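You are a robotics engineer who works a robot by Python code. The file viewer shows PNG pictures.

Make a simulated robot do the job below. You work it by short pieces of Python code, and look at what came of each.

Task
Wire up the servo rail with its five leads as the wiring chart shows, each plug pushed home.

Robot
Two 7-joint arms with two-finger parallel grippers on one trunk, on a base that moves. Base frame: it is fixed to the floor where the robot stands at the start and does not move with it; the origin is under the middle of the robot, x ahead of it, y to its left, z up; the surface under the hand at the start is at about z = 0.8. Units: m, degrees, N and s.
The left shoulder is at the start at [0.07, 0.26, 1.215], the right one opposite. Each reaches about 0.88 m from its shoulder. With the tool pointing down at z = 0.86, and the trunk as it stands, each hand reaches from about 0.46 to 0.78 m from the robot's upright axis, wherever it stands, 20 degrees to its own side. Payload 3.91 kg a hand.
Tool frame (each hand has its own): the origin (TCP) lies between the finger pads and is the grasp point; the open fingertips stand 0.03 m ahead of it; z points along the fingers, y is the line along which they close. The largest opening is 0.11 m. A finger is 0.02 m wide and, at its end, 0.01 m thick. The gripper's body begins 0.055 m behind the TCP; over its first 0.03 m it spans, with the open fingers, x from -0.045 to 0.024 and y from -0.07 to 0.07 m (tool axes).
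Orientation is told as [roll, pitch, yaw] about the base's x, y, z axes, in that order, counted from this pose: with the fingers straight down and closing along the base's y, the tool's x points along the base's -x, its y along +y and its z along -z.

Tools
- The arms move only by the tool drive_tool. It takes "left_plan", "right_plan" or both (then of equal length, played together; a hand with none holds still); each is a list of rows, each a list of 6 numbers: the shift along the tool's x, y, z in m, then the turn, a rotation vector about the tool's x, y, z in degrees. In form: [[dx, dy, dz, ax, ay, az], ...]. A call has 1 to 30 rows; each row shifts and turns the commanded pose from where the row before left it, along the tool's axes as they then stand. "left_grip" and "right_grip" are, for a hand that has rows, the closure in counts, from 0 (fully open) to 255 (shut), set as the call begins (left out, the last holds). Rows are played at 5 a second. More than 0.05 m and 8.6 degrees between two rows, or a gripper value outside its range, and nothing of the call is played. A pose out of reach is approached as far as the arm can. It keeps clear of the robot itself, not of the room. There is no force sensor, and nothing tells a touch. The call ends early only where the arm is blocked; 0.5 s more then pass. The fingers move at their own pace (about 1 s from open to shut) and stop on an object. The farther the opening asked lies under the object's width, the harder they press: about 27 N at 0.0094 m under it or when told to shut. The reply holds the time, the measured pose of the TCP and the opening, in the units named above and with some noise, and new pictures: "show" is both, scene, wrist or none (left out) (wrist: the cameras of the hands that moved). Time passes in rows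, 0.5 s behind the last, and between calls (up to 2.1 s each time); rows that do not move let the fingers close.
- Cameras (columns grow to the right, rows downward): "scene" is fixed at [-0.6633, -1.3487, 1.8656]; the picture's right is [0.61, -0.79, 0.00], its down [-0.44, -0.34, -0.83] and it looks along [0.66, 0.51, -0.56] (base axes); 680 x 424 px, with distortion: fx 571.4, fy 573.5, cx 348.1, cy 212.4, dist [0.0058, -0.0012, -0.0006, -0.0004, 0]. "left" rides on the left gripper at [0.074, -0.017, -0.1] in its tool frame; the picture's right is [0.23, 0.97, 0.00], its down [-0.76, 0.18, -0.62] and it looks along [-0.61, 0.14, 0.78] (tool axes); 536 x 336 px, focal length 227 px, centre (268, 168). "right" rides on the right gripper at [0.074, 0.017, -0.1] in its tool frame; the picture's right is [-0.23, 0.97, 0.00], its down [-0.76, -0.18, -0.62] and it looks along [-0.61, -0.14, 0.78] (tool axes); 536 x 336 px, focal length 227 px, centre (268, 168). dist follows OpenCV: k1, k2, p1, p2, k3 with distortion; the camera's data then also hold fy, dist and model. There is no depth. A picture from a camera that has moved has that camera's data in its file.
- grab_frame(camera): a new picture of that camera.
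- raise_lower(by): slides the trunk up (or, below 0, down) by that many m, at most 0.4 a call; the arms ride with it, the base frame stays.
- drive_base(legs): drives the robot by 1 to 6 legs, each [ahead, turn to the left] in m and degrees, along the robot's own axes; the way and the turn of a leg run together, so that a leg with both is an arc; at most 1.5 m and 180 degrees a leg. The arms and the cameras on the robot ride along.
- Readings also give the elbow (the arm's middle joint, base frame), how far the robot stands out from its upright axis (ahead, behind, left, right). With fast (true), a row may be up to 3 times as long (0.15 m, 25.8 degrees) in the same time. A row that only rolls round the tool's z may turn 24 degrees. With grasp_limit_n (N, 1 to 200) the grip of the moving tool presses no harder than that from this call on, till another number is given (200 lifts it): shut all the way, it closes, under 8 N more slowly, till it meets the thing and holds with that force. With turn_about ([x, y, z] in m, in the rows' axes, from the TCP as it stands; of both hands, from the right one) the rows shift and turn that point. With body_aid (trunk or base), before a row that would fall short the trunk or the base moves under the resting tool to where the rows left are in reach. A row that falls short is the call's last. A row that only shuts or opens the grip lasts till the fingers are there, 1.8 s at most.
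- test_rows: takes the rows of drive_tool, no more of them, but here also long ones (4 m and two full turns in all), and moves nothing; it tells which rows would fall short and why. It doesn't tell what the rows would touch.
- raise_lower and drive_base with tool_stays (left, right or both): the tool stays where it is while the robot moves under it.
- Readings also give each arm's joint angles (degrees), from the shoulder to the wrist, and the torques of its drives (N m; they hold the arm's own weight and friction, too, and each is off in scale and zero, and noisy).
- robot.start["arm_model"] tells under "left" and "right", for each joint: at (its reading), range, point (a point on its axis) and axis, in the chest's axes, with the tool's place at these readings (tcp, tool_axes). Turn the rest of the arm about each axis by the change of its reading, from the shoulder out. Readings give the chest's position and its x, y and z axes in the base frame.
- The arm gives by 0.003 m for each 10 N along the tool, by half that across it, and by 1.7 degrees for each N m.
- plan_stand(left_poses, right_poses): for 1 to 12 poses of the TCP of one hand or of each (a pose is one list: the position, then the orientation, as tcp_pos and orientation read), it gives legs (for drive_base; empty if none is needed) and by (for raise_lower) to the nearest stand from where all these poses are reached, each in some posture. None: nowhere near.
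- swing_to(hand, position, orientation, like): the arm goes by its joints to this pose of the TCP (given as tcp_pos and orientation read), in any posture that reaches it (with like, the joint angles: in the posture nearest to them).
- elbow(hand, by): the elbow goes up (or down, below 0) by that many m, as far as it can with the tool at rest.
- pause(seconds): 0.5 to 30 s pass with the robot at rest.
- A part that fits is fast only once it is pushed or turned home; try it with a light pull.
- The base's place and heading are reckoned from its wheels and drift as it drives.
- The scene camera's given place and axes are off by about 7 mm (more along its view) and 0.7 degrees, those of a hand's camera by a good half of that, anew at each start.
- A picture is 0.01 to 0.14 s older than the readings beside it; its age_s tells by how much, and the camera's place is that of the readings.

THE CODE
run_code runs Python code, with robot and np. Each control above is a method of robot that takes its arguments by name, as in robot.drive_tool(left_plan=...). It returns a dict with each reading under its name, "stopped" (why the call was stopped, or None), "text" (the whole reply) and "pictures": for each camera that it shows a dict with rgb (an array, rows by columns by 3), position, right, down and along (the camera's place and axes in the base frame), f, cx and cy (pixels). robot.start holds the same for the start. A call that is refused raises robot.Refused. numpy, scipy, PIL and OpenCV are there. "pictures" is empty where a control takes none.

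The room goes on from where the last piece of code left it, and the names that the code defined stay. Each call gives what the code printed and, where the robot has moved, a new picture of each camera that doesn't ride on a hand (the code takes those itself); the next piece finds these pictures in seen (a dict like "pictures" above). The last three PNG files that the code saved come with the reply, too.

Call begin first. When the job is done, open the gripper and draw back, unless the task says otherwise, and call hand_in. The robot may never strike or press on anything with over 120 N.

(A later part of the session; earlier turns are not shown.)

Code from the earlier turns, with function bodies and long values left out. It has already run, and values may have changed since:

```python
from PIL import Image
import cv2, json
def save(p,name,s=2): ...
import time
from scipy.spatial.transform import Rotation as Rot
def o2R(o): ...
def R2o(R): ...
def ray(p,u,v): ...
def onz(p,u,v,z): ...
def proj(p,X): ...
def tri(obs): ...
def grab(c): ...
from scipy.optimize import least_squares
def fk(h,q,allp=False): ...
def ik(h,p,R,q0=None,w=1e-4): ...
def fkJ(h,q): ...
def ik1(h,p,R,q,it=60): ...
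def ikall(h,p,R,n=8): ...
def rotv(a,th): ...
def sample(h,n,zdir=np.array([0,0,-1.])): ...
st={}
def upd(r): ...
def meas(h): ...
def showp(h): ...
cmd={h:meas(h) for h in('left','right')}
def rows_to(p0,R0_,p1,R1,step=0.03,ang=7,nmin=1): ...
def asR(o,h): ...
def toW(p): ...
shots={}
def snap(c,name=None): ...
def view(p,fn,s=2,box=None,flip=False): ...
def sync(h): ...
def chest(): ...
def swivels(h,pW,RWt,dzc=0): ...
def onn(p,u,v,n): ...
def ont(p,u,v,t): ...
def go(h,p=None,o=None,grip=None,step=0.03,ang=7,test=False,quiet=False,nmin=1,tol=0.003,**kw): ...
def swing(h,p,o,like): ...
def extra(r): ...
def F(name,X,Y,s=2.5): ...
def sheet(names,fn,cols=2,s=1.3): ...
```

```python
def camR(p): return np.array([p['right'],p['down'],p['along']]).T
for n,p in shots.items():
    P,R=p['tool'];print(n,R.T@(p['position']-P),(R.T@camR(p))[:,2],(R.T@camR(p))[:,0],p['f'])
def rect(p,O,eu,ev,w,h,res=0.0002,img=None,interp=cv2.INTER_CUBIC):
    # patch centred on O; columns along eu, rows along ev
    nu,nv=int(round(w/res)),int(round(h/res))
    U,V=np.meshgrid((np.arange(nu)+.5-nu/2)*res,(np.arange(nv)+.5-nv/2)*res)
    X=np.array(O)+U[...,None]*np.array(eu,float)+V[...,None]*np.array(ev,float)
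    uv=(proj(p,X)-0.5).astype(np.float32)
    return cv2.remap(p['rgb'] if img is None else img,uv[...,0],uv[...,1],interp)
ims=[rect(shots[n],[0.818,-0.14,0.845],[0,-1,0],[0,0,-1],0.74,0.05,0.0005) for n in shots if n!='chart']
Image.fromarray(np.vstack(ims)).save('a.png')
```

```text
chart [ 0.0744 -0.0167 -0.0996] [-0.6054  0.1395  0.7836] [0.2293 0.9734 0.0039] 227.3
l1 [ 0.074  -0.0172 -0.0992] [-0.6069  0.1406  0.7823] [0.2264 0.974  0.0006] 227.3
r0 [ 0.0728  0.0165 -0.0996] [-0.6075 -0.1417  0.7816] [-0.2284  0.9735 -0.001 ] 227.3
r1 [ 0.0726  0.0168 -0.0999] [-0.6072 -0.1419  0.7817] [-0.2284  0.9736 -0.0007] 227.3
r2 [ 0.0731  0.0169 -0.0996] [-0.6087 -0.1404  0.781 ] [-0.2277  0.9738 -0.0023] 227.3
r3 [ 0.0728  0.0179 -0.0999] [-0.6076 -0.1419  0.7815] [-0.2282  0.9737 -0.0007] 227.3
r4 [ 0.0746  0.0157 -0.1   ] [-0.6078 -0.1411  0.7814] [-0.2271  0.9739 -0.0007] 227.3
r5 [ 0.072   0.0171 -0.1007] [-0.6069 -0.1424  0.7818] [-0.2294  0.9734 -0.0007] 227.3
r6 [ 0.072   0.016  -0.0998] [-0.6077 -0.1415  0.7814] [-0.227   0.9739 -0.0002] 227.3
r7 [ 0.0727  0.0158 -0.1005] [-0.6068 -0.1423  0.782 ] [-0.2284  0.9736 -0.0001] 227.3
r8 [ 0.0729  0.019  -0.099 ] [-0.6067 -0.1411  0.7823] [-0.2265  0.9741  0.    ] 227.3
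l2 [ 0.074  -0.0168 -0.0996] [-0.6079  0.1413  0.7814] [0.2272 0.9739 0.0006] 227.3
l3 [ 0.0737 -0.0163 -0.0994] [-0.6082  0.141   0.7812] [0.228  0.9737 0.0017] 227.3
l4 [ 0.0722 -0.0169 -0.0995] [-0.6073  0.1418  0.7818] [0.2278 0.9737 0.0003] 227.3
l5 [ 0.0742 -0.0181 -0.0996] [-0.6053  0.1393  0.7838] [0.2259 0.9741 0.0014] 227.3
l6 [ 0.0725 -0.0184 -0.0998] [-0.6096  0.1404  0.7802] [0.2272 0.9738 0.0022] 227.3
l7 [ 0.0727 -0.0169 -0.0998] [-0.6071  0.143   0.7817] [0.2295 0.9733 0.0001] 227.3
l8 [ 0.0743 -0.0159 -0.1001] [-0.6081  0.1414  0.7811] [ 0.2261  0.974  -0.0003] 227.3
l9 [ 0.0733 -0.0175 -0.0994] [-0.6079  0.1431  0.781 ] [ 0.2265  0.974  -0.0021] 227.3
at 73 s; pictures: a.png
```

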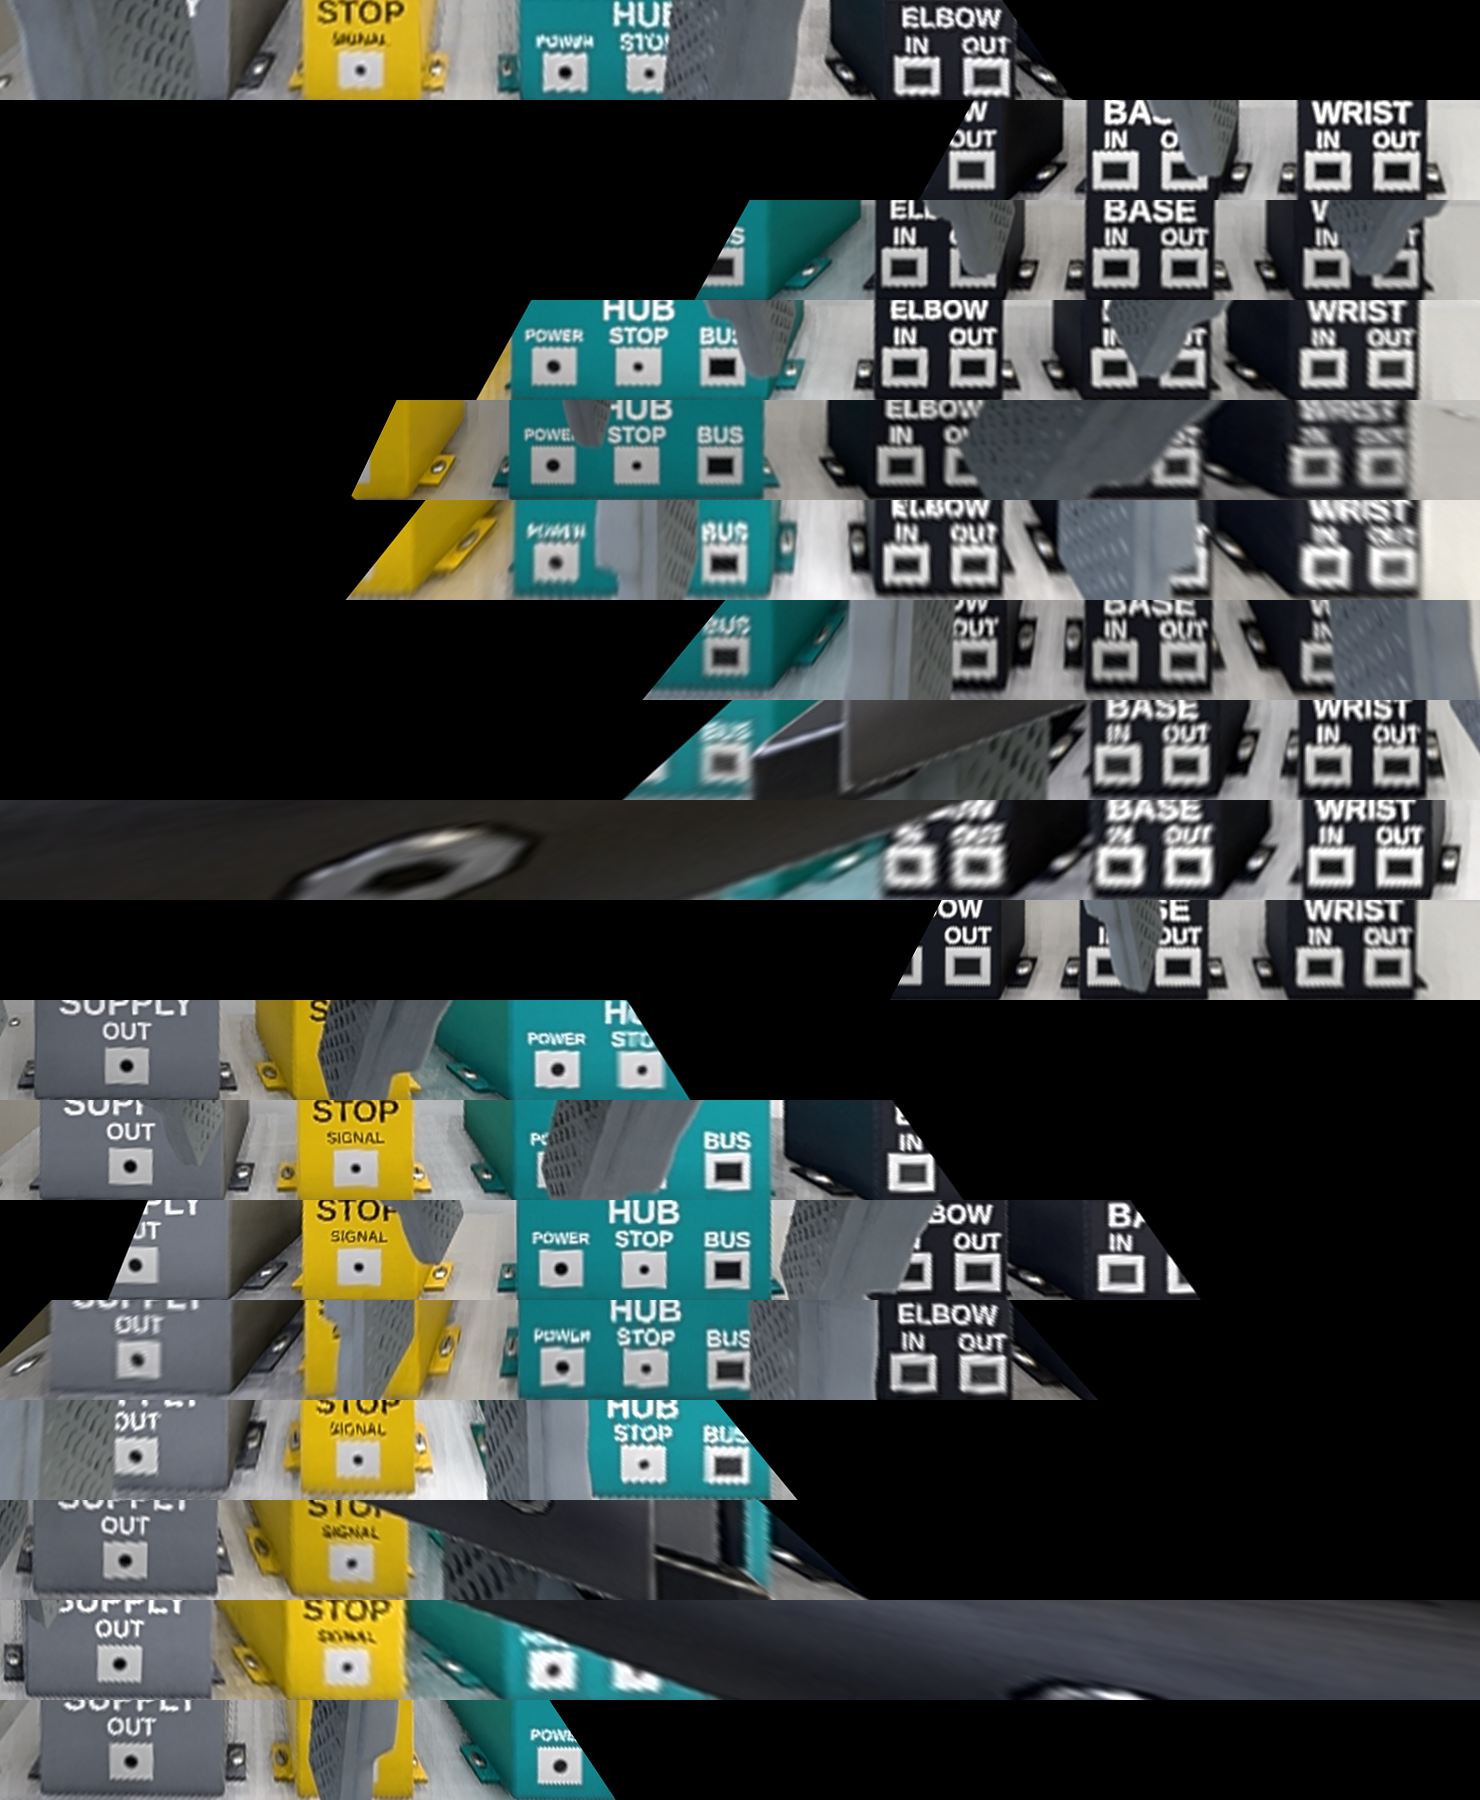

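```python
out=[]
for i in range(14):
    upd(robot.pause(seconds=0.5));p=snap('right');P,R=meas('right')
    out.append(np.r_[P*1000,R2o(R),p['position']*1000,R2o(camR(p))])
    if i==0: im0=p['rgb'].astype(np.float32).mean(2)
    else: print(np.round(cv2.phaseCorrelate(im0[:120],p['rgb'].astype(np.float32).mean(2)[:120])[0],3),end=' ')
out=np.array(out);print();print((out-out.mean(0)).round(2));print(out.std(0).round(3));print(cmd['right'][0],out.mean(0))
```

```text
[-0.007  0.016] [-0.023 -0.009] [-0.035  0.003] [-0.034 -0.001] [-0.03  -0.004] [-0.012  0.005] [-0.023 -0.007] [-0.005 -0.019] [-0.024 -0.001] [-0.021 -0.002] [-0.023 -0.012] [-0.001 -0.009] [0.003 0.011] 
[[-1.45 -1.65  0.19  0.    0.   -0.   -0.04 -0.13 -0.   -0.    0.   -0.  ]
 [ 0.11  0.13 -0.01  0.    0.   -0.    0.02 -0.   -0.   -0.   -0.   -0.  ]
 [ 0.11  0.13 -0.01  0.    0.   -0.   -0.02  0.09 -0.    0.   -0.   -0.  ]
 [ 0.11  0.13 -0.01  0.    0.   -0.   -0.02  0.09 -0.    0.   -0.   -0.  ]
 [ 0.11  0.13 -0.01  0.    0.   -0.    0.02 -0.   -0.    0.   -0.   -0.  ]
 [ 0.11  0.13 -0.01  0.    0.   -0.    0.02 -0.   -0.    0.   -0.   -0.  ]
 [ 0.11  0.13 -0.01  0.    0.   -0.   -0.08 -0.04 -0.    0.   -0.   -0.  ]
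 [ 0.11  0.13 -0.01  0.    0.   -0.    0.02 -0.   -0.   -0.    0.    0.  ]
 [ 0.11  0.13 -0.01  0.    0.   -0.    0.02 -0.   -0.    0.    0.    0.  ]
 [ 0.11  0.13 -0.01  0.    0.   -0.    0.02 -0.   -0.   -0.    0.    0.  ]
 [ 0.11  0.13 -0.01  0.    0.   -0.    0.02 -0.   -0.   -0.    0.    0.  ]
 [ 0.11  0.13 -0.01  0.    0.   -0.    0.02 -0.   -0.   -0.    0.    0.  ]
 [ 0.11  0.13 -0.01  0.    0.   -0.    0.02 -0.   -0.    0.    0.    0.  ]
 [ 0.11  0.13 -0.01  0.    0.   -0.    0.02 -0.   -0.   -0.    0.    0.  ]]
[0.403 0.458 0.052 0.    0.    0.    0.028 0.05  0.    0.002 0.001 0.001]
[ 0.7  -0.47  0.97] [ 700.6321 -468.0844  969.6143   -0.4      -0.3      -0.3     626.0001 -450.4748 1071.1      38.9025   -0.2065 -103.455 ]
at 80 s; pictures: scene
```

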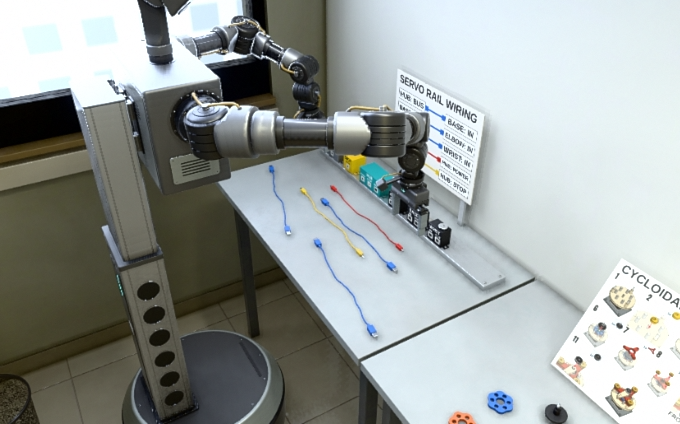

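```python
SOCK0={'sup':(0.166,'b'),'stop':(0.052,'j'),'hpow':(-0.049,'b'),'hstop':(-0.091,'j'),'hbus':(-0.132,'u'),'ein':(-0.223,'u'),'eout':(-0.257,'u'),'bin':(-0.328,'u'),'bout':(-0.362,'u'),'win':(-0.433,'u'),'wout':(-0.468,'u')}
SK={k:np.array([0.818,v[0],0.836]) for k,v in SOCK0.items()}
def white(p): return p['rgb'].min(2).astype(np.float32)
def templ(kind,res=0.0002,w=0.027,h=0.022):
    nu,nv=int(round(w/res)),int(round(h/res))
    U,V=np.meshgrid((np.arange(nu)+.5-nu/2)*res,(np.arange(nv)+.5-nv/2)*res)
    Tm=((abs(U)<0.011)&(abs(V)<0.009)).astype(np.float32)
    if kind=='u': Tm[(abs(U)<0.0065)&(abs(V)<0.0045)]=0
    else: Tm[np.hypot(U,V)<(0.0032 if kind=='b' else 0.0022)]=0
    return cv2.GaussianBlur(Tm,(0,0),0.0007/res)
def peak(M):
    j,i=np.unravel_index(M.argmax(),M.shape)
    if not(0<i<M.shape[1]-1 and 0<j<M.shape[0]-1): return i,j,-1
    di=0.5*(M[j,i-1]-M[j,i+1])/(M[j,i-1]-2*M[j,i]+M[j,i+1]);dj=0.5*(M[j-1,i]-M[j+1,i])/(M[j-1,i]-2*M[j,i]+M[j+1,i])
    return i+di,j+dj,M[j,i]
def findsock(p,k,sr=0.007,res=0.0002):
    O=SK[k];uv=proj(p,O)
    if (O-p['position'])@p['along']<0.03 or not(12<uv[0]<524 and 10<uv[1]<326): return None
    A=rect(p,O,[0,-1,0],[0,0,-1],0.027+2*sr,0.022+2*sr,res,img=white(p))
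    M=cv2.matchTemplate(A,templ(SOCK0[k][1]),cv2.TM_CCOEFF_NORMED)
    i,j,s=peak(M);X=O+np.array([0,-(i*res-sr),-(j*res-sr)])
    return proj(p,X),s,X
OBS=[];tiles=[]
for n,p in shots.items():
    if n=='chart':continue
    s=n+': '
    for k in SK:
        f=findsock(p,k)
        if f is None or f[1]<0.6: continue
        s+='%s %.2f  '%(k,f[1]);OBS.append((n,k,f[0],f[1]))
        A=rect(p,f[2],[0,-1,0],[0,0,-1],0.03,0.028,0.00025).copy()
        cv2.rectangle(A,(60-44,56-36),(60+43,56+35),(255,0,0),1);cv2.putText(A,'%d %s'%(len(OBS)-1,n),(1,11),0,0.42,(0,255,0),1);tiles.append(A)
    print(s)
def mosaic(tiles,cols,fn):
    t=list(tiles)+[np.zeros_like(tiles[0])]*(-len(tiles)%cols)
    Image.fromarray(np.vstack([np.hstack(t[i:i+cols]) for i in range(0,len(t),cols)])).save(fn)
mosaic(tiles,11,'a.png')
```

```text
l1: stop 0.96  hpow 0.96  hstop 0.85  ein 0.94  eout 0.93  
r0: eout 0.94  bin 0.93  bout 0.78  win 0.93  wout 0.93  
r1: ein 0.94  eout 0.70  bin 0.93  bout 0.93  win 0.93  wout 0.80  
r2: hpow 0.97  hstop 0.96  hbus 0.93  ein 0.94  eout 0.94  bin 0.87  bout 0.84  win 0.95  wout 0.95  
r3: hpow 0.97  hstop 0.96  hbus 0.95  ein 0.94  eout 0.65  bout 0.87  win 0.93  wout 0.89  
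r4: hpow 0.94  hbus 0.90  ein 0.92  eout 0.92  bout 0.68  win 0.91  wout 0.91  
r5: hbus 0.93  eout 0.92  bin 0.92  bout 0.92  win 0.73  
r6: hbus 0.86  bin 0.92  bout 0.92  win 0.91  wout 0.92  
r7: ein 0.88  eout 0.89  bin 0.91  bout 0.91  win 0.93  wout 0.92  
r8: eout 0.95  bin 0.72  bout 0.94  win 0.94  wout 0.94  
l2: sup 0.91  hpow 0.98  hstop 0.96  
l3: sup 0.91  stop 0.98  hbus 0.96  ein 0.93  
l4: stop 0.98  hpow 0.98  hstop 0.97  hbus 0.97  ein 0.73  eout 0.95  bin 0.94  
l5: sup 0.93  hpow 0.96  hstop 0.95  hbus 0.91  ein 0.92  eout 0.92  
l6: sup 0.93  stop 0.97  hstop 0.96  hbus 0.94  
l7: sup 0.92  stop 0.96  
l8: sup 0.92  stop 0.96  hpow 0.96  
l9: sup 0.92  hpow 0.97
at 80 s; pictures: a.png
```

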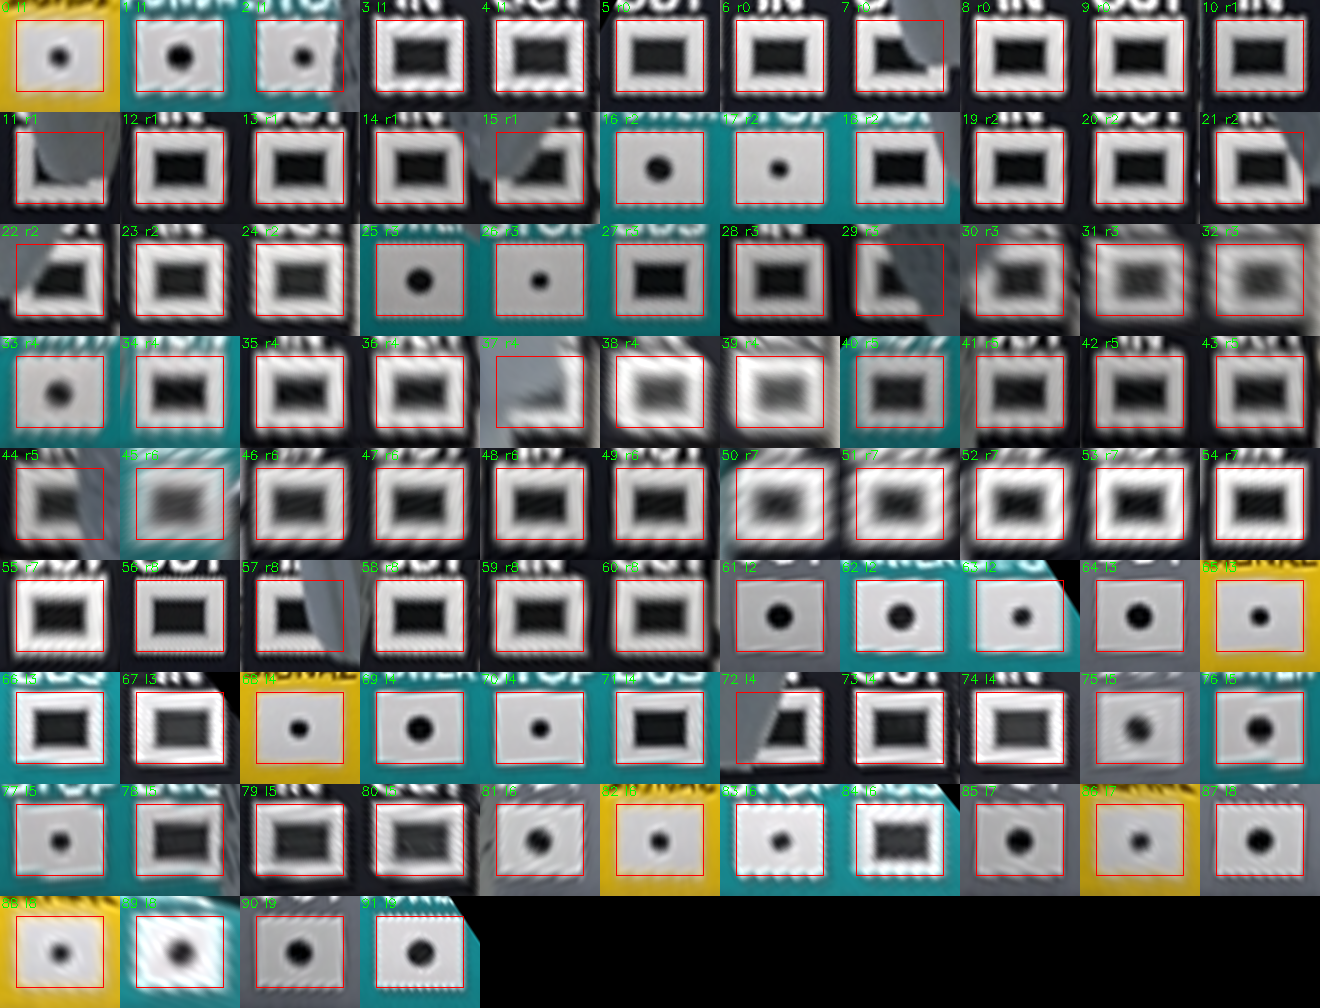

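```python
bad={2,14,18,31,32,39,38}
OB=[o for i,o in enumerate(OBS) if o[3]>=0.9 and i not in bad]
NOM={}
for h in('left','right'):
    ps=[p for p in shots.values() if p['hand']==h]
    NOM[h]=(np.mean([p['tool'][1].T@(p['position']-p['tool'][0]) for p in ps],0),Rot.from_matrix([p['tool'][1].T@camR(p) for p in ps]).mean().as_matrix())
    print(h,NOM[h][0])
def toolfrom(p,src):
    if src=='cam':
        t,C=NOM[p['hand']];R=camR(p)@C.T;return p['position']-R@t,R
    return p[src]
def camwith(p,src,he,d=None):
    P,R=toolfrom(p,src);t,C=NOM[p['hand']]
    if d is not None: P=P+d[:3];R=Rot.from_rotvec(d[3:]).as_matrix()@R
    C2=R@Rot.from_rotvec(he[3:6]).as_matrix()@C
    q=dict(p);q['position']=P+R@(t+he[:3]);q['right'],q['down'],q['along']=C2.T
    if len(he)>6: q['f']=p['f']*(1+he[6])
    return q
keys=list(SK)
def ba(src,OB,free=None,usef=False):
    vs=sorted({o[0] for o in OB})
    def unpack(x): return {'left':x[:7],'right':x[7:14]},x[14:14+33].reshape(-1,3),x[47:].reshape(-1,6)
    def f(x):
        he,X,d=unpack(x);cams={n:camwith(shots[n],src,he[shots[n]['hand']],d[i] if free else None) for i,n in enumerate(vs)}
        r=[(proj(cams[n],X[keys.index(k)])-uv)/0.15 for n,k,uv,s in OB]
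        pr=[he[h]/np.array([.004]*3+[.008]*3+[0.01 if usef else 1e-5]) for h in he]
        if free: pr.append((d/np.array([free[0]]*3+[free[1]]*3)).ravel())
        return np.r_[np.ravel(r),np.concatenate(pr)]
    x0=np.r_[np.zeros(14),np.ravel([SK[k] for k in keys]),np.zeros(6*len(vs) if free else 0)]
    s=least_squares(f,x0,x_scale=1e-3)
    he,X,d=unpack(s.x);r=s.fun[:2*len(OB)]*0.15
    print(src,free,'rms px',np.sqrt((r**2).mean()).round(3),'cost',round(s.cost,1))
    for h in he: print('  ',h,(he[h][:3]*1000).round(2),np.degrees(he[h][3:6]).round(2),he[h][6].round(4))
    return he,X,dict(zip(vs,d)),r
for src in('cam','tool','cmd'):
    he,X,d,r=ba(src,OB);print(X.T)
he,X,d,r=ba('cam',OB,free=(0.0006,0.002));print(X.T)
for n in d: print(n,(d[n][:3]*1000).round(2),np.degrees(d[n][3:]).round(2),((toolfrom(shots[n],'tool')[0]-toolfrom(shots[n],'cam')[0])*1000).round(2),((toolfrom(shots[n],'cmd')[0]-toolfrom(shots[n],'cam')[0])*1000).round(2))
```

```text
left [ 0.0735 -0.0171 -0.0996]
right [ 0.0728  0.0168 -0.0999]
cam None rms px 0.472 cost 706.7
   left [-1.62  1.87 -0.01] [-0.18 -0.69 -0.08] 0.0
   right [-4.28 -0.18  2.38] [ 0.18 -0.    0.29] -0.0
[[ 0.8256  0.8245  0.8237  0.8235  0.8233  0.8221  0.8223  0.8225  0.822   0.8225  0.8224]
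 [ 0.1685  0.0535 -0.0489 -0.0909 -0.1331 -0.2241 -0.2581 -0.3294 -0.3629 -0.4341 -0.4683]
 [ 0.8371  0.8373  0.8365  0.8366  0.8363  0.8363  0.8362  0.8359  0.8362  0.8349  0.8347]]
tool None rms px 0.491 cost 765.6
   left [-0.03 -0.83  1.55] [-0.38 -0.58 -0.18] 0.0
   right [-3.51 -0.05  2.59] [0.4  0.54 0.41] -0.0
[[ 0.8223  0.8215  0.8221  0.8221  0.8209  0.8209  0.821   0.8202  0.8195  0.8195  0.8193]
 [ 0.1669  0.0523 -0.0501 -0.0919 -0.1337 -0.2249 -0.259  -0.3303 -0.3644 -0.4355 -0.4697]
 [ 0.8363  0.8351  0.8345  0.8336  0.8339  0.8338  0.8335  0.8332  0.834   0.8336  0.8335]]
cmd None rms px 3.166 cost 31995.4
   left [-39.33  18.95 -23.33] [ 1.58 10.14 -0.63] -0.0
   right [ 5.64 16.1   4.44] [ 1.32 -3.42  1.22] 0.0
[[ 0.8259  0.8289  0.8245  0.8232  0.8239  0.8263  0.8273  0.8212  0.8192  0.8178  0.817 ]
 [ 0.1771  0.0641 -0.0405 -0.0815 -0.1235 -0.2135 -0.2481 -0.3186 -0.353  -0.4239 -0.4579]
 [ 0.8411  0.8385  0.8433  0.8434  0.842   0.841   0.8396  0.8418  0.8447  0.8441  0.8439]]
cam (0.0006, 0.002) rms px 0.026 cost 16.1
   left [-2.57  1.8   0.11] [-0.09 -0.32 -0.15] 0.0
   right [-3.94  0.38  3.11] [ 0.32 -0.01  0.34] 0.0
[[ 0.8251  0.8243  0.8236  0.8234  0.8231  0.8225  0.8224  0.8219  0.8217  0.8216  0.8215]
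 [ 0.1683  0.0534 -0.0494 -0.0913 -0.1333 -0.2242 -0.2582 -0.3292 -0.3633 -0.4341 -0.4683]
 [ 0.8361  0.836   0.8359  0.8357  0.8355  0.8354  0.8353  0.8352  0.8352  0.8349  0.8347]]
l1 [0.81 0.45 0.59] [ 0.01 -0.12  0.09] [0.42 0.21 0.56] [27.32  0.65  0.66]
l2 [-0.19 -0.15 -0.17] [ 0.02  0.02 -0.04] [ 0.29 -0.35  0.11] [ 1.27 -2.55  0.11]
l3 [ 0.16  0.08 -0.05] [ 0.07 -0.01 -0.01] [-0.22 -0.68  0.14] [ 1.53 -2.21  0.34]
l4 [-0.1  -0.26 -0.21] [ 0.04  0.01 -0.02] [-1.26  0.07 -0.45] [ 1.08 -2.45  0.25]
l5 [0.53 0.05 0.22] [-0.03 -0.04  0.05] [1.13 1.11 0.26] [ 0.87 -2.01  0.16]
l6 [-0.53  0.12  0.1 ] [-0.04  0.03  0.04] [-1.31  1.39 -0.33] [-0.29 -2.09  0.67]
l7 [-0.14  0.35 -0.24] [ 0.06  0.02 -0.03] [-0.87  0.   -0.23] [ 2.54 -1.46 -0.93]
l8 [-0.28 -0.04 -0.1 ] [-0.02  0.02 -0.03] [-0.25 -1.44 -0.36] [ 2.04 -3.13 -0.26]
l9 [-0.07 -0.37 -0.07] [-0.04  0.01 -0.01] [-0.3   0.08 -0.01] [ 1.93 -2.59 -0.71]
r0 [0.26 1.06 0.12] [ 0.05 -0.02  0.06] [-0.17  0.39  0.23] [-0.62  0.83  1.63]
r1 [-0.01  0.1  -0.38] [-0.01  0.02  0.  ] [-0.21  0.06 -0.14] [-0.52 -0.94  0.96]
r2 [-0.11 -0.35  0.02] [-0.01  0.   -0.02] [ 0.  -0.2  0.2] [-0.64 -0.27  2.  ]
r3 [-0.07 -0.32  0.13] [-0.   -0.   -0.05] [-0.25 -0.98 -0.02] [-0.39 -1.18  1.88]
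r4 [0.78 0.5  0.23] [ 0.02 -0.07 -0.02] [ 1.75  1.13 -0.08] [-0.24 -0.25  0.62]
r5 [-0.17  0.07 -0.35] [-0.02  0.02  0.04] [-0.85 -0.13 -0.76] [-1.9  -0.03  0.14]
r6 [-0.28 -0.24  0.36] [0.01 0.   0.01] [-1.13  0.41  0.08] [-1.19 -0.72  0.68]
r7 [-0.2  -0.09 -0.27] [-0.02  0.03  0.01] [-0.7   0.88 -0.55] [ 0.23  0.07 -0.15]
r8 [-0.4  -0.94  0.09] [-0.03  0.02 -0.04] [-0.96 -1.99  0.97] [-0.49 -2.5   1.07]
at 80 s; pictures: none, as the robot has not moved
```

```python
HE={h:he[h].copy() for h in he}
for i,k in enumerate(keys): SK[k]=X[i].copy()
def cal(p,src='cam'): return camwith(p,src,HE[p['hand']])
go('right',[0.66,-0.47,1.03],[0,0,10],quiet=True);snap('right','or1')
go('left',[0.70,0.10,1.03],[0,0,-15],quiet=True);snap('left','ol1')
go('right',[0.66,-0.25,1.05],[0,0,15],quiet=True);snap('right','or2')
def topview(p,fn=None,c=(0.62,-0.22),w=1.06,h=0.46,res=0.0008,z=0.803,grid=0.05):
    A=rect(p,[c[0],c[1],z],[0,-1,0],[-1,0,0],w,h,res).copy()
    if grid:
        for t in np.arange(np.ceil((c[1]-w/2)/grid)*grid,c[1]+w/2,grid):
            x=int((c[1]+w/2-t)/res);cv2.line(A,(x,0),(x,6),(255,0,255),1);cv2.putText(A,'%.2f'%t,(x-16,18),0,0.38,(255,0,255),1)
        for n in np.arange(np.ceil((c[0]-h/2)/grid)*grid,c[0]+h/2,grid):
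            y=int((c[0]+h/2-n)/res);cv2.line(A,(0,y),(6,y),(255,0,255),1);cv2.putText(A,'%.2f'%n,(8,y+4),0,0.38,(255,0,255),1)
    if fn: Image.fromarray(A).save(fn)
    return A
Image.fromarray(np.vstack([topview(cal(shots[n])) for n in('or1','or2','ol1')])).save('a.png')
```

```text
at 85 s; pictures: scene, a.png
```

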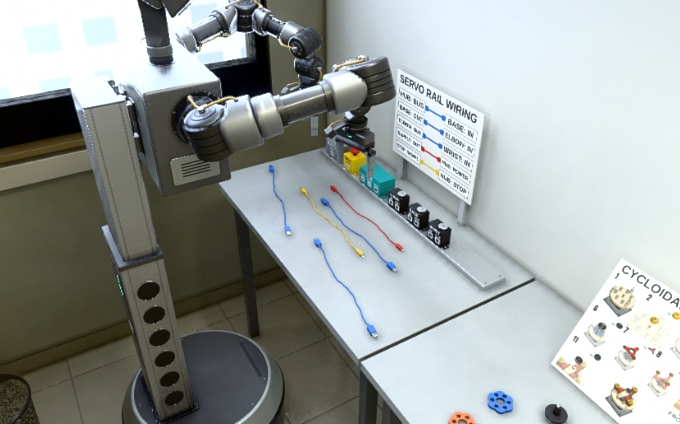

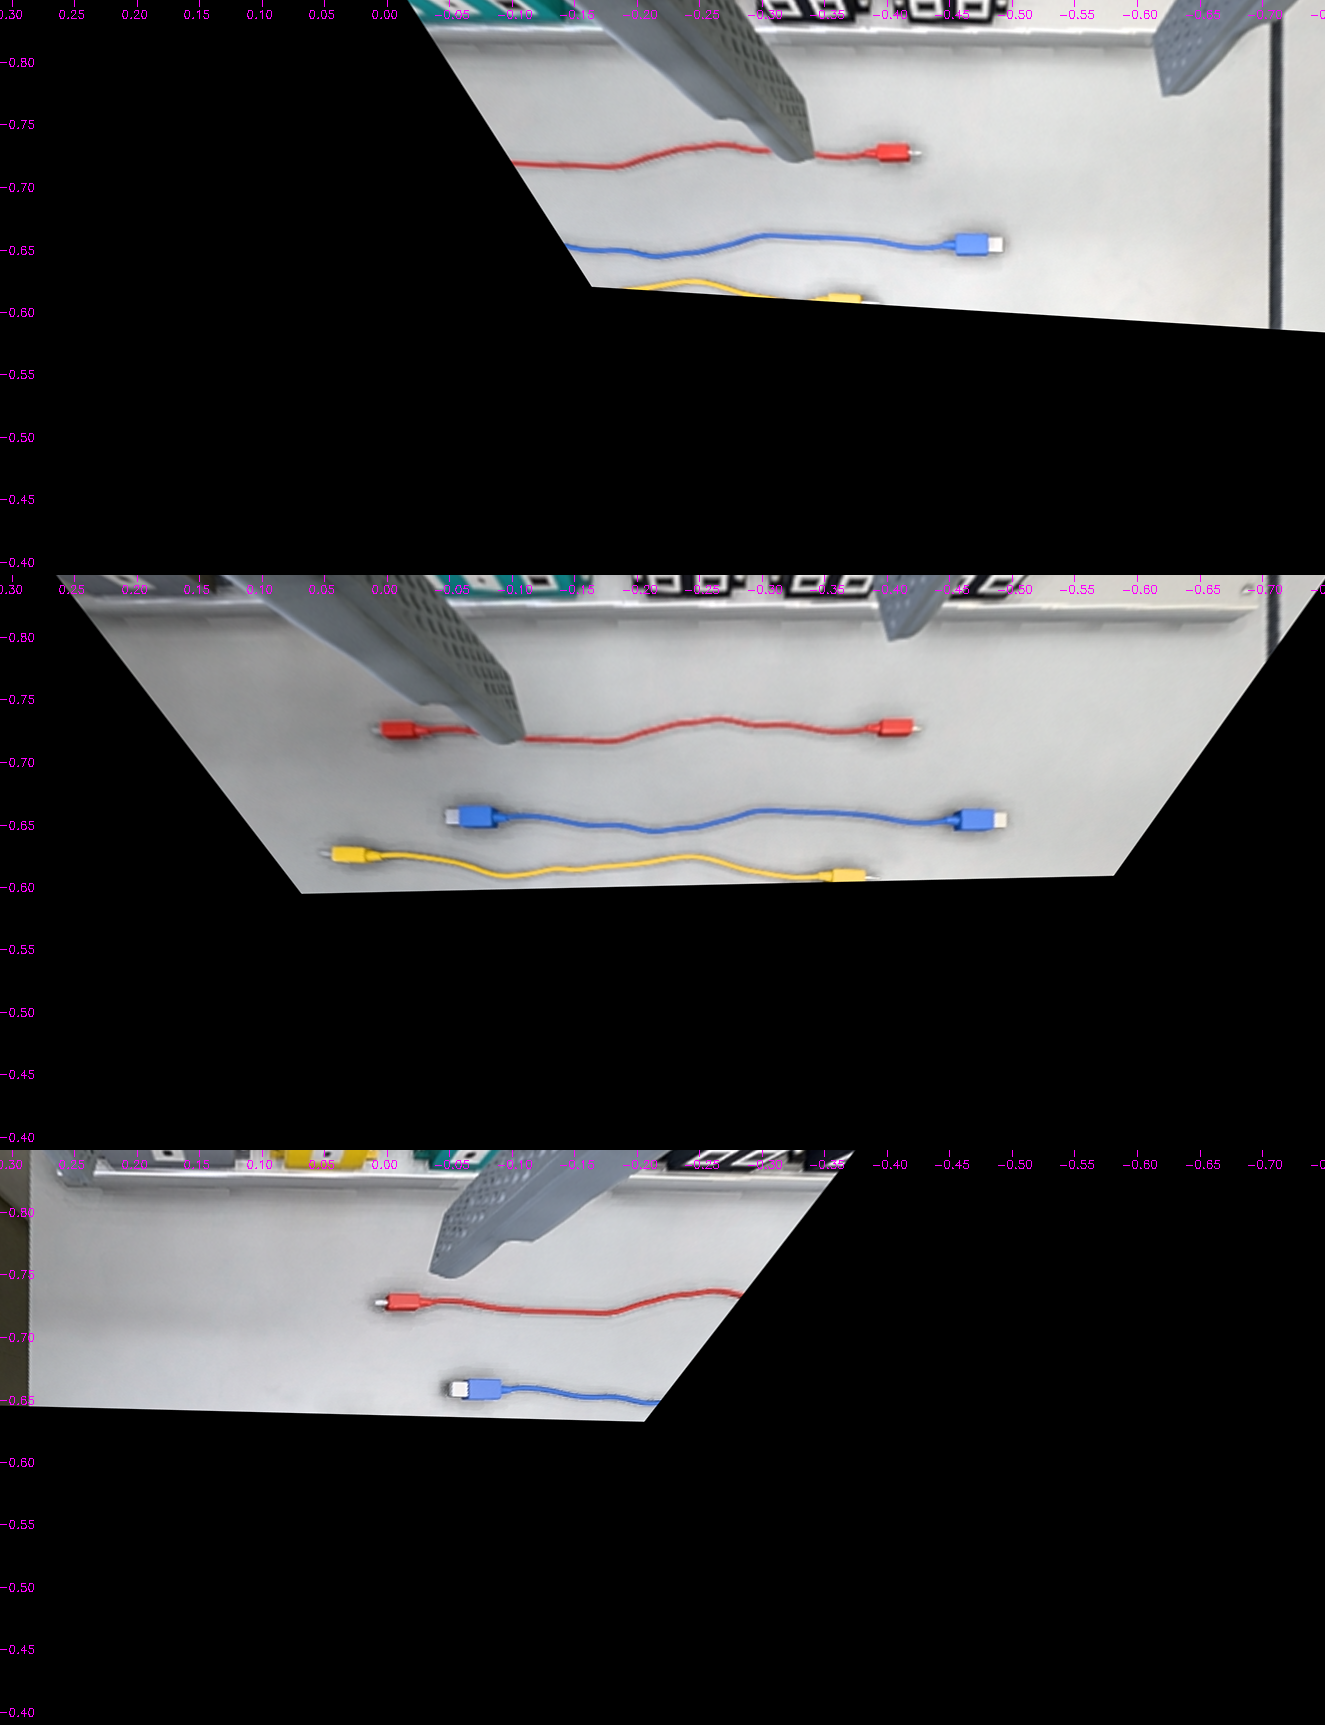

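```python
go('right',[0.655,-0.47,0.95],[0,0,0],quiet=True)
def crop(p,X,w=110,h=80,s=5):
    u,v=proj(p,X);u=int(round(u));v=int(round(v))
    im=Image.fromarray(p['rgb']).crop((u-w//2,v-h//2,u+w//2,v+h//2)).resize((w*s,h*s),Image.BICUBIC).rotate(180)
    return np.array(im)
tiles=[]
for nm,p,o in [('p0',[0.675,-0.47,0.85],[0,0,0]),('p1',[0.67,-0.455,0.85],[0,0,45]),('p2',[0.655,-0.45,0.85],[0,0,90]),('p3',[0.64,-0.455,0.85],[0,0,135]),('p4',[0.635,-0.47,0.85],[0,0,180]),('p5',[0.655,-0.49,0.85],[0,0,260])]:
    if nm=='p5': go('right',None,[0,0,220],quiet=True)
    if go('right',p,o,test=True):
        go('right',p,o,ang=8.5);q=snap('right',nm);tiles.append(crop(cal(q),[0.655,-0.472,0.804],100,80,5))
mosaic(tiles,3,'a.png');view(shots['p5'],'b.png',2,flip=True)
```

```text
every row is in reach
right at [ 0.675  -0.4686  0.8483] [-0.1 -0.3  0. ] err mm [-0.   1.4 -1.7] [-0.1 -0.3 -0. ] w 0.11 q [  84   38 -122   81  -54    0  134]
every row is in reach
right at [ 0.6698 -0.4543  0.8504] [-0.4 -0.1 44.9] err mm [-0.2  0.7  0.4] [-0.2 -0.4 -0.1] w 0.11 q [  85   37 -124   84  -52    0   93]
every row is in reach
right at [ 0.655  -0.4493  0.8502] [-0.2  0.3 89.9] err mm [0.  0.7 0.2] [-0.3 -0.2 -0.1] w 0.11 q [  84   38 -123   87  -53   -3   49]
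every row is in reach
right at [ 0.6398 -0.4549  0.8495] [ -0.1   0.2 134.9] err mm [-0.2  0.1 -0.5] [-0.1 -0.2 -0.1] w 0.11 q [  85   40 -124   91  -53   -5    5]
every row is in reach
right at [ 0.6361 -0.4692  0.8492] [   0.     0.  -179.9] err mm [ 1.1  0.8 -0.8] [0.  0.  0.1] w 0.11 q [  84   42 -123   91  -53   -5  -42]
every row is in reach
right at [ 0.656  -0.4881  0.8489] [  0.2   0.1 -99.9] err mm [ 1.   1.9 -1.1] [ 0.1 -0.2  0.1] w 0.11 q [  84   42 -123   85  -53   -1 -127]
at 99 s; pictures: scene, a.png, b.png
```

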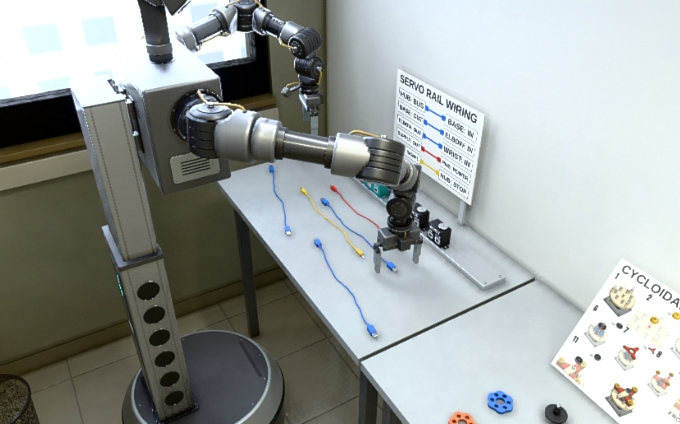

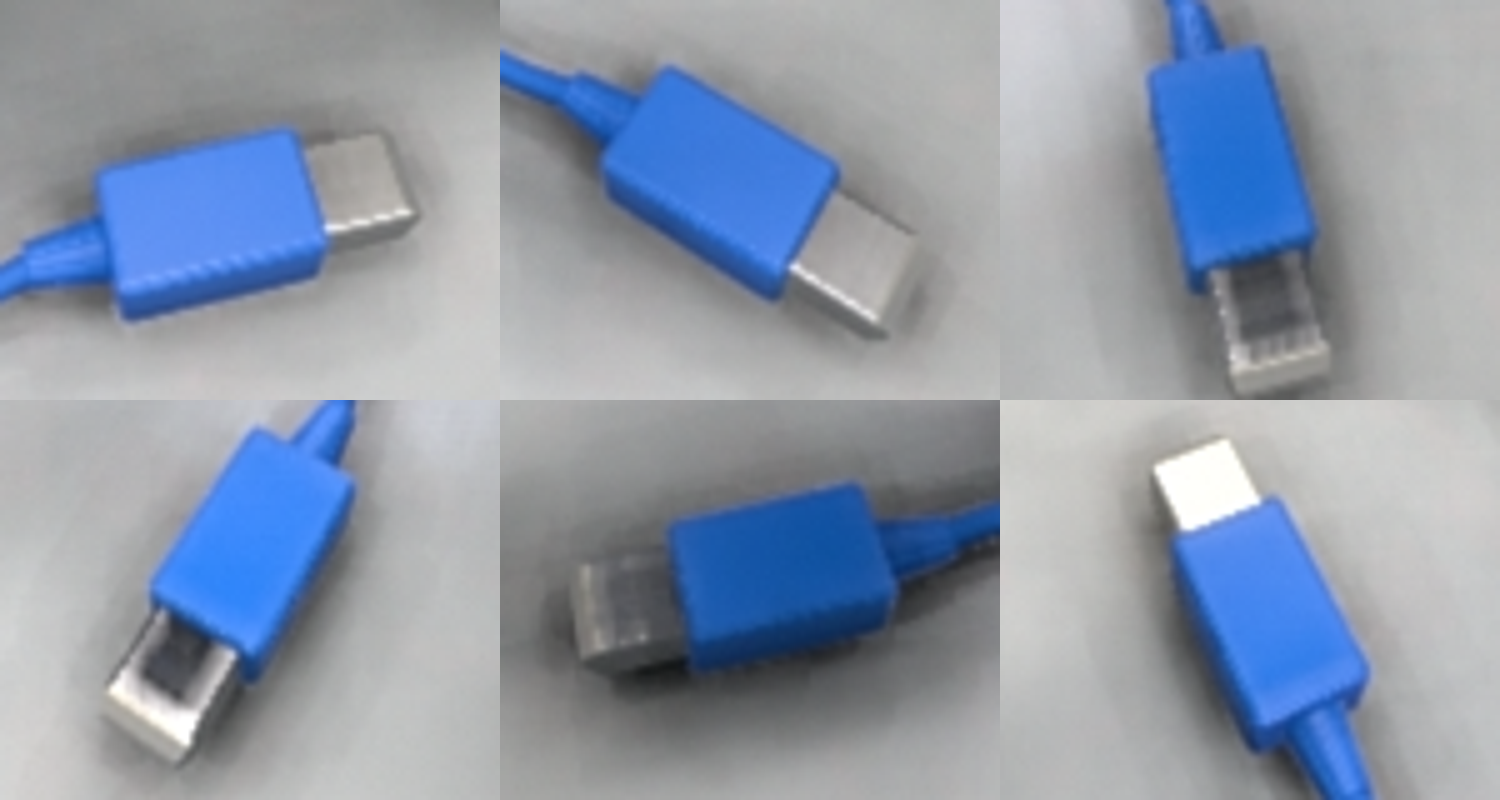

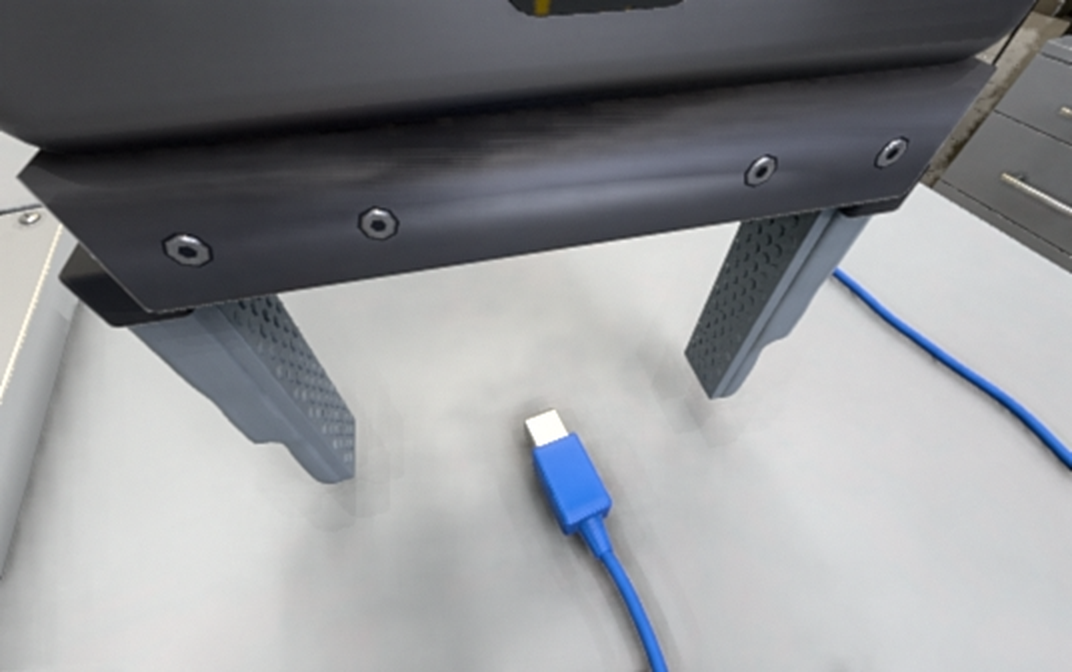

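```python
from scipy.ndimage import map_coordinates
def colscore(p,col):
    I=p['rgb'].astype(np.float32)
    if col=='b': return I[...,2]-I[...,0]
    if col=='r': return I[...,0]-(I[...,1]+I[...,2])/2
    if col=='y': return (I[...,0]+I[...,1])/2-I[...,2]
def samp(img,uv): return map_coordinates(img,[uv[...,1]-0.5,uv[...,0]-0.5],order=1,mode='nearest')
def sil_edges(cpos,dims):
    # silhouette edges of a box (local frame); returns (axis, signs)
    out=[];hd=np.array(dims)/2
    for ax in range(3):
        a,b=[i for i in range(3) if i!=ax]
        for sa in(-1,1):
            for sb in(-1,1):
                fa=sa*cpos[a]>hd[a];fb=sb*cpos[b]>hd[b]
                if fa!=fb:
                    s=np.zeros(3);s[a]=sa;s[b]=sb;out.append((ax,s))
    return out
RC=0.001
def edgept(ax,s,f,dims,cpos):
    # point on the rounded edge's silhouette
    hd=np.array(dims)/2;P=s*(hd-RC);P[ax]=f*hd[ax]
    v=P-cpos;e=np.zeros(3);e[ax]=1;n=np.cross(v,e);n/=np.linalg.norm(n)
    if n@s<0:n=-n
    return P+RC*n
def edge_obs(p,col,c,R,dims,sr=3,occl=None):
    sc=colscore(p,col);cpos=R.T@(p['position']-c);obs=[];cuv=proj(p,c)
    for ax,s in sil_edges(cpos,dims):
        e=np.zeros(3);e[ax]=1e-3
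        n=max(2,int(dims[ax]/0.0013))
        for f in np.linspace(-1,1,n)*(1-0.0018/(dims[ax]/2)):
            P=edgept(ax,s,f,dims,cpos)
            if ax==1 and s[2]<0 and (s[0]>0 or abs(P[1])<0.0055): continue
            if occl is not None and occl(p,c+R@P): continue
            uv=proj(p,c+R@P);d=proj(p,c+R@(P+e))-uv;nn=np.array([-d[1],d[0]]);nn/=np.linalg.norm(nn)
            if nn@(uv-cuv)<0: nn=-nn
            if not(4<uv[0]<532 and 4<uv[1]<332): continue
            ss=np.arange(-sr-2.5,sr+2.51,0.25);pr=samp(sc,uv+ss[:,None]*nn)
            g=pr[:-8]-pr[8:];k=np.argmax(g[6:-6])+6+4
            vin=pr[k-10:k-5].mean();vout=pr[k+6:k+11].mean()
            if vin-vout<35: continue
            seg=(pr[k-8:k+9]-vout)/(vin-vout);pos=ss[k-8]+0.25*(np.clip(seg,0,1).sum()-0.5)
            obs.append((ax,s,f,uv+pos*nn,nn))
    return obs
def edge_res(p,obs,c,R,dims):
    cpos=R.T@(p['position']-c)
    if not obs: return np.zeros(0)
    P=np.array([edgept(ax,s,f,dims,cpos) for ax,s,f,_,_ in obs])
    return ((proj(p,c+P@R.T)-np.array([o[3] for o in obs]))*np.array([o[4] for o in obs])).sum(1)
def eul(a): return Rot.from_euler('xyz',a,degrees=True).as_matrix()
def fit_multi(names,col,c,yaw,dims,freedims=True,free_he=False,sig=(0.0005,0.0015)):
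    V=len(names);h=shots[names[0]]['hand']
    x=np.r_[c,0,0,yaw,dims,np.zeros(6),np.zeros(6*V)];x00=x.copy()
    def cams(x): return [camwith(shots[n],'cam',HE[shots[n]['hand']][:6]+x[9:15],x[15+6*i:21+6*i]) for i,n in enumerate(names)]
    for it,sr in enumerate([7,4,2,2]):
        ob=[edge_obs(p,col,x[:3],eul(x[3:6]),x[6:9],sr) for p in cams(x)]
        def f(x):
            r=np.concatenate([edge_res(p,o,x[:3],eul(x[3:6]),x[6:9]) for p,o in zip(cams(x),ob)])/0.3
            r=np.sign(r)*np.sqrt(np.log1p(r**2/4)*4)
            return np.r_[r,x[3:5]/1.5,(x[6:9]-x00[6:9])/(0.003 if freedims else 1e-5),x[9:15]/(np.array([.0015]*3+[.003]*3) if free_he else 1e-6),(x[15:].reshape(-1,6)/np.array([sig[0]]*3+[sig[1]]*3)).ravel()]
        s=least_squares(f,x,x_scale=np.r_[[1e-3]*3,[1]*3,[1e-3]*(9+6*V)],max_nfev=8);x=s.x
    print('n',[len(o) for o in ob],'rms',np.sqrt(np.mean(s.fun[:sum(map(len,ob))]**2))*0.3)
    return x,cams(x)
def boxlines(c,R,lo,hi):
    P=np.array([[x,y,z] for x in(lo[0],hi[0]) for y in(lo[1],hi[1]) for z in(lo[2],hi[2])])@R.T+c
    return [(P[i],P[j]) for i in range(8) for j in range(i) if bin(i^j).count('1')==1]
def overlay(p,X,lines=(),pts=(),w=100,h=80,s=5,gain=1):
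    u,v=proj(p,X);u=int(round(u))-w//2;v=int(round(v))-h//2
    A=np.array(Image.fromarray(p['rgb']).crop((u,v,u+w,v+h)).resize((w*s,h*s),Image.BICUBIC))
    if gain!=1: A=np.clip(255*(A/255.)**(1/gain),0,255).astype(np.uint8)
    f=lambda P:tuple(int(round(z)) for z in(((proj(p,P)-[u,v])*s-0.5)*16))
    for l in lines: cv2.line(A,f(l[0]),f(l[1]),l[2] if len(l)>2 else (0,255,0),1,cv2.LINE_AA,4)
    for P in pts: cv2.circle(A,f(P),40,(255,0,255),1,cv2.LINE_AA,4)
    return A[::-1,::-1].copy()
t0=time.time()
x,cs=fit_multi(['p%d'%i for i in range(6)],'b',[0.655,-0.468,0.805],-90,[0.024,0.016,0.009],free_he=True)
print(x[:9],x[9:12]*1000,np.degrees(x[12:15]),time.time()-t0);print(x[15:].reshape(-1,6)*1000)
d=x[6:9]
mosaic([overlay(p,x[:3]+[0,-0.004,0],boxlines(x[:3],eul(x[3:6]),-d/2,d/2)+[l+((255,0,0),) for l in boxlines(x[:3],eul(x[3:6]),[d[0]/2,-0.006,-0.0035],[d[0]/2+0.011,0.006,0.0035])]) for p in cs],3,'a.png')
```

```text
n [65, 60, 59, 60, 60, 65] rms 0.2625006315907086
[  0.6536  -0.4676   0.8085  -1.6744   0.4468 -90.043    0.0246   0.0145   0.0129] [-0.7415 -1.1488  0.0941] [-0.1693 -0.0481  0.0201] 35.15742063522339
[[ 1.1001 -1.0793 -0.8913 -0.5807 -0.3134 -0.0838]
 [-0.8571  0.5764 -0.4488  0.2018  0.2033 -0.0776]
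 [-0.058   0.5517  0.1156  0.2823  0.5027 -0.3805]
 [ 0.7914 -1.0068  0.3892 -0.3648 -0.8846  0.3553]
 [-0.8529 -0.0104 -1.1285 -0.0732  1.4649  0.2065]
 [-0.1226  0.9676  1.9639  0.8494 -1.098  -0.0439]]
at 99 s; pictures: a.png
```

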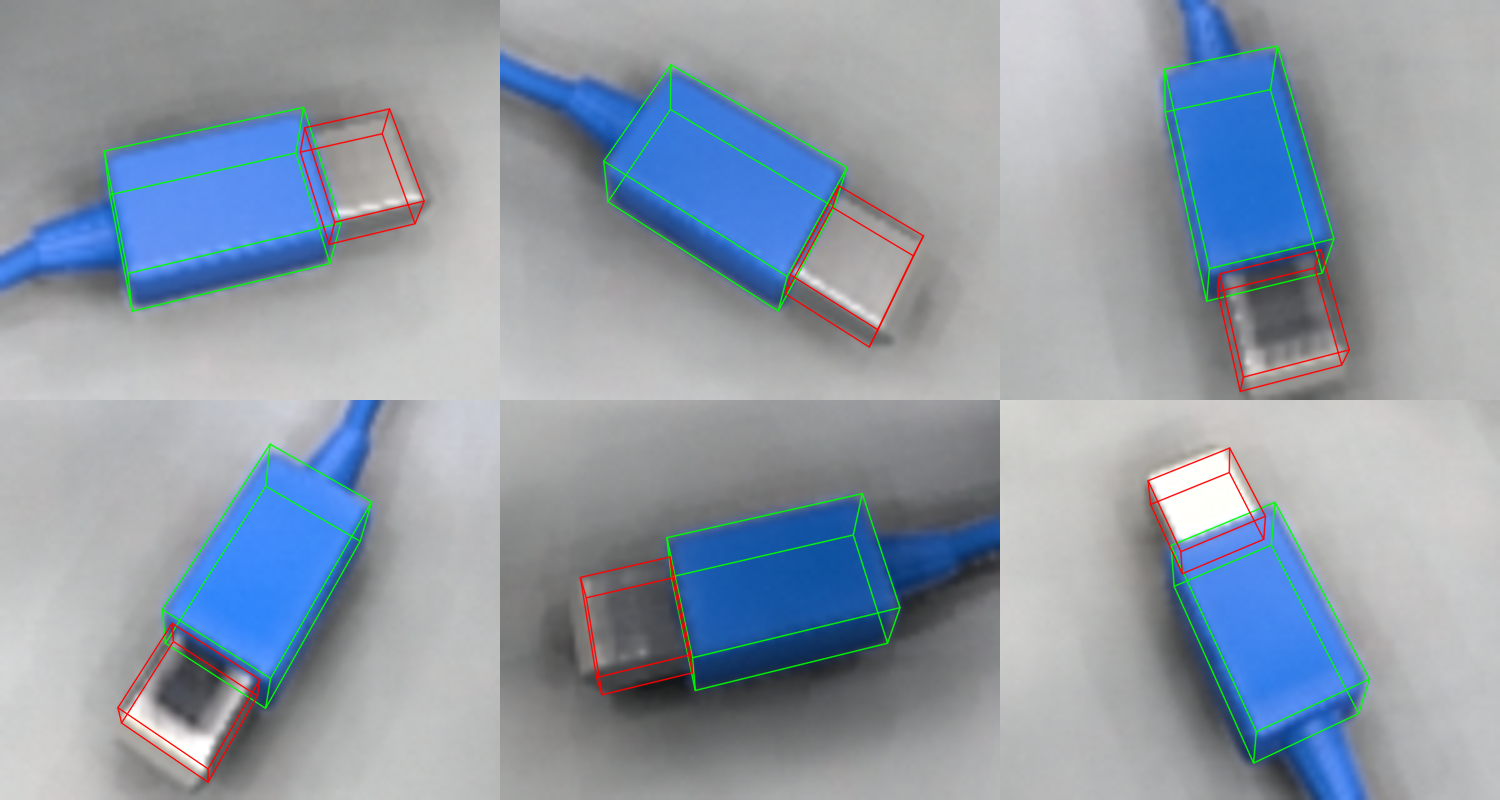

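```python
def cnt(w): return int(round(255*(1-w/0.11)))
go('right',[0.66,-0.47,0.95],[0,0,180],ang=8.5,quiet=True,grip=cnt(0.04));go('right',None,[0,0,90],ang=8.5,quiet=True)
print(st['right_gripper_width'],cnt(0.04))
snap('right','f40')
go('left',[0.73,-0.012,0.95],[0,0,-10],quiet=True,grip=cnt(0.06))
tiles=[]
for nm,p,o in [('q0',[0.745,-0.015,0.85],[0,0,-10]),('q1',[0.74,-0.025,0.85],[0,0,-50]),('q2',[0.727,-0.03,0.85],[0,0,-90]),('q3',[0.712,-0.025,0.85],[0,0,-135]),('q4',[0.707,-0.012,0.85],[0,0,-179]),('q5',[0.715,0.005,0.85],[0,0,-235]),('q6',[0.727,0.008,0.85],[0,0,-270])]:
    if go('left',p,o,test=True):
        go('left',p,o,ang=8.5,quiet=True);q=snap('left',nm);tiles.append(crop(cal(q),[0.727,-0.008,0.807],100,80,4))
showp('left')
mosaic(tiles,4,'a.png');view(shots['f40'],'b.png',2,flip=True)
```

```text
0.04 162
left at [ 0.7283 -0.0094  0.9507] [  0.3   0.1 -10. ] err mm [-1.7  2.6  0.7] [ 0.3  0.  -0. ] w 0.0605 q [  92    5 -115   70  -68   10  147]
every row is in reach
left at [ 0.7449 -0.0116  0.8498] [  0.3   0.2 -10. ] err mm [-0.1  3.4 -0.2] [ 0.3  0.1 -0. ] w 0.0605 q [  80   -2 -120   50  -61   11  138]
every row is in reach
left at [ 0.7408 -0.0214  0.8508] [ -0.1   0.2 -49.8] err mm [0.8 3.6 0.8] [0.1 0.2 0.2] w 0.0605 q [  83   -3 -127   55  -55   15  105]
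every row is in reach
every row is in reach
every row is in reach
left at [ 0.7054 -0.0094  0.8516] [  -0.1    0.  -178.8] err mm [-1.6  2.6  1.6] [0.1 0.  0.2] w 0.0605 q [  86    2 -128   69  -53    9  -17]
every row is in reach
every row is in reach
left [0.7262 0.0094 0.8513] [ 0.1 -0.1 90.2] w 0.0605 q [85.2, 2.3, -129.5, 64.0, -51.7, 11.8, -112.0]
at 117 s; pictures: scene, a.png, b.png
```

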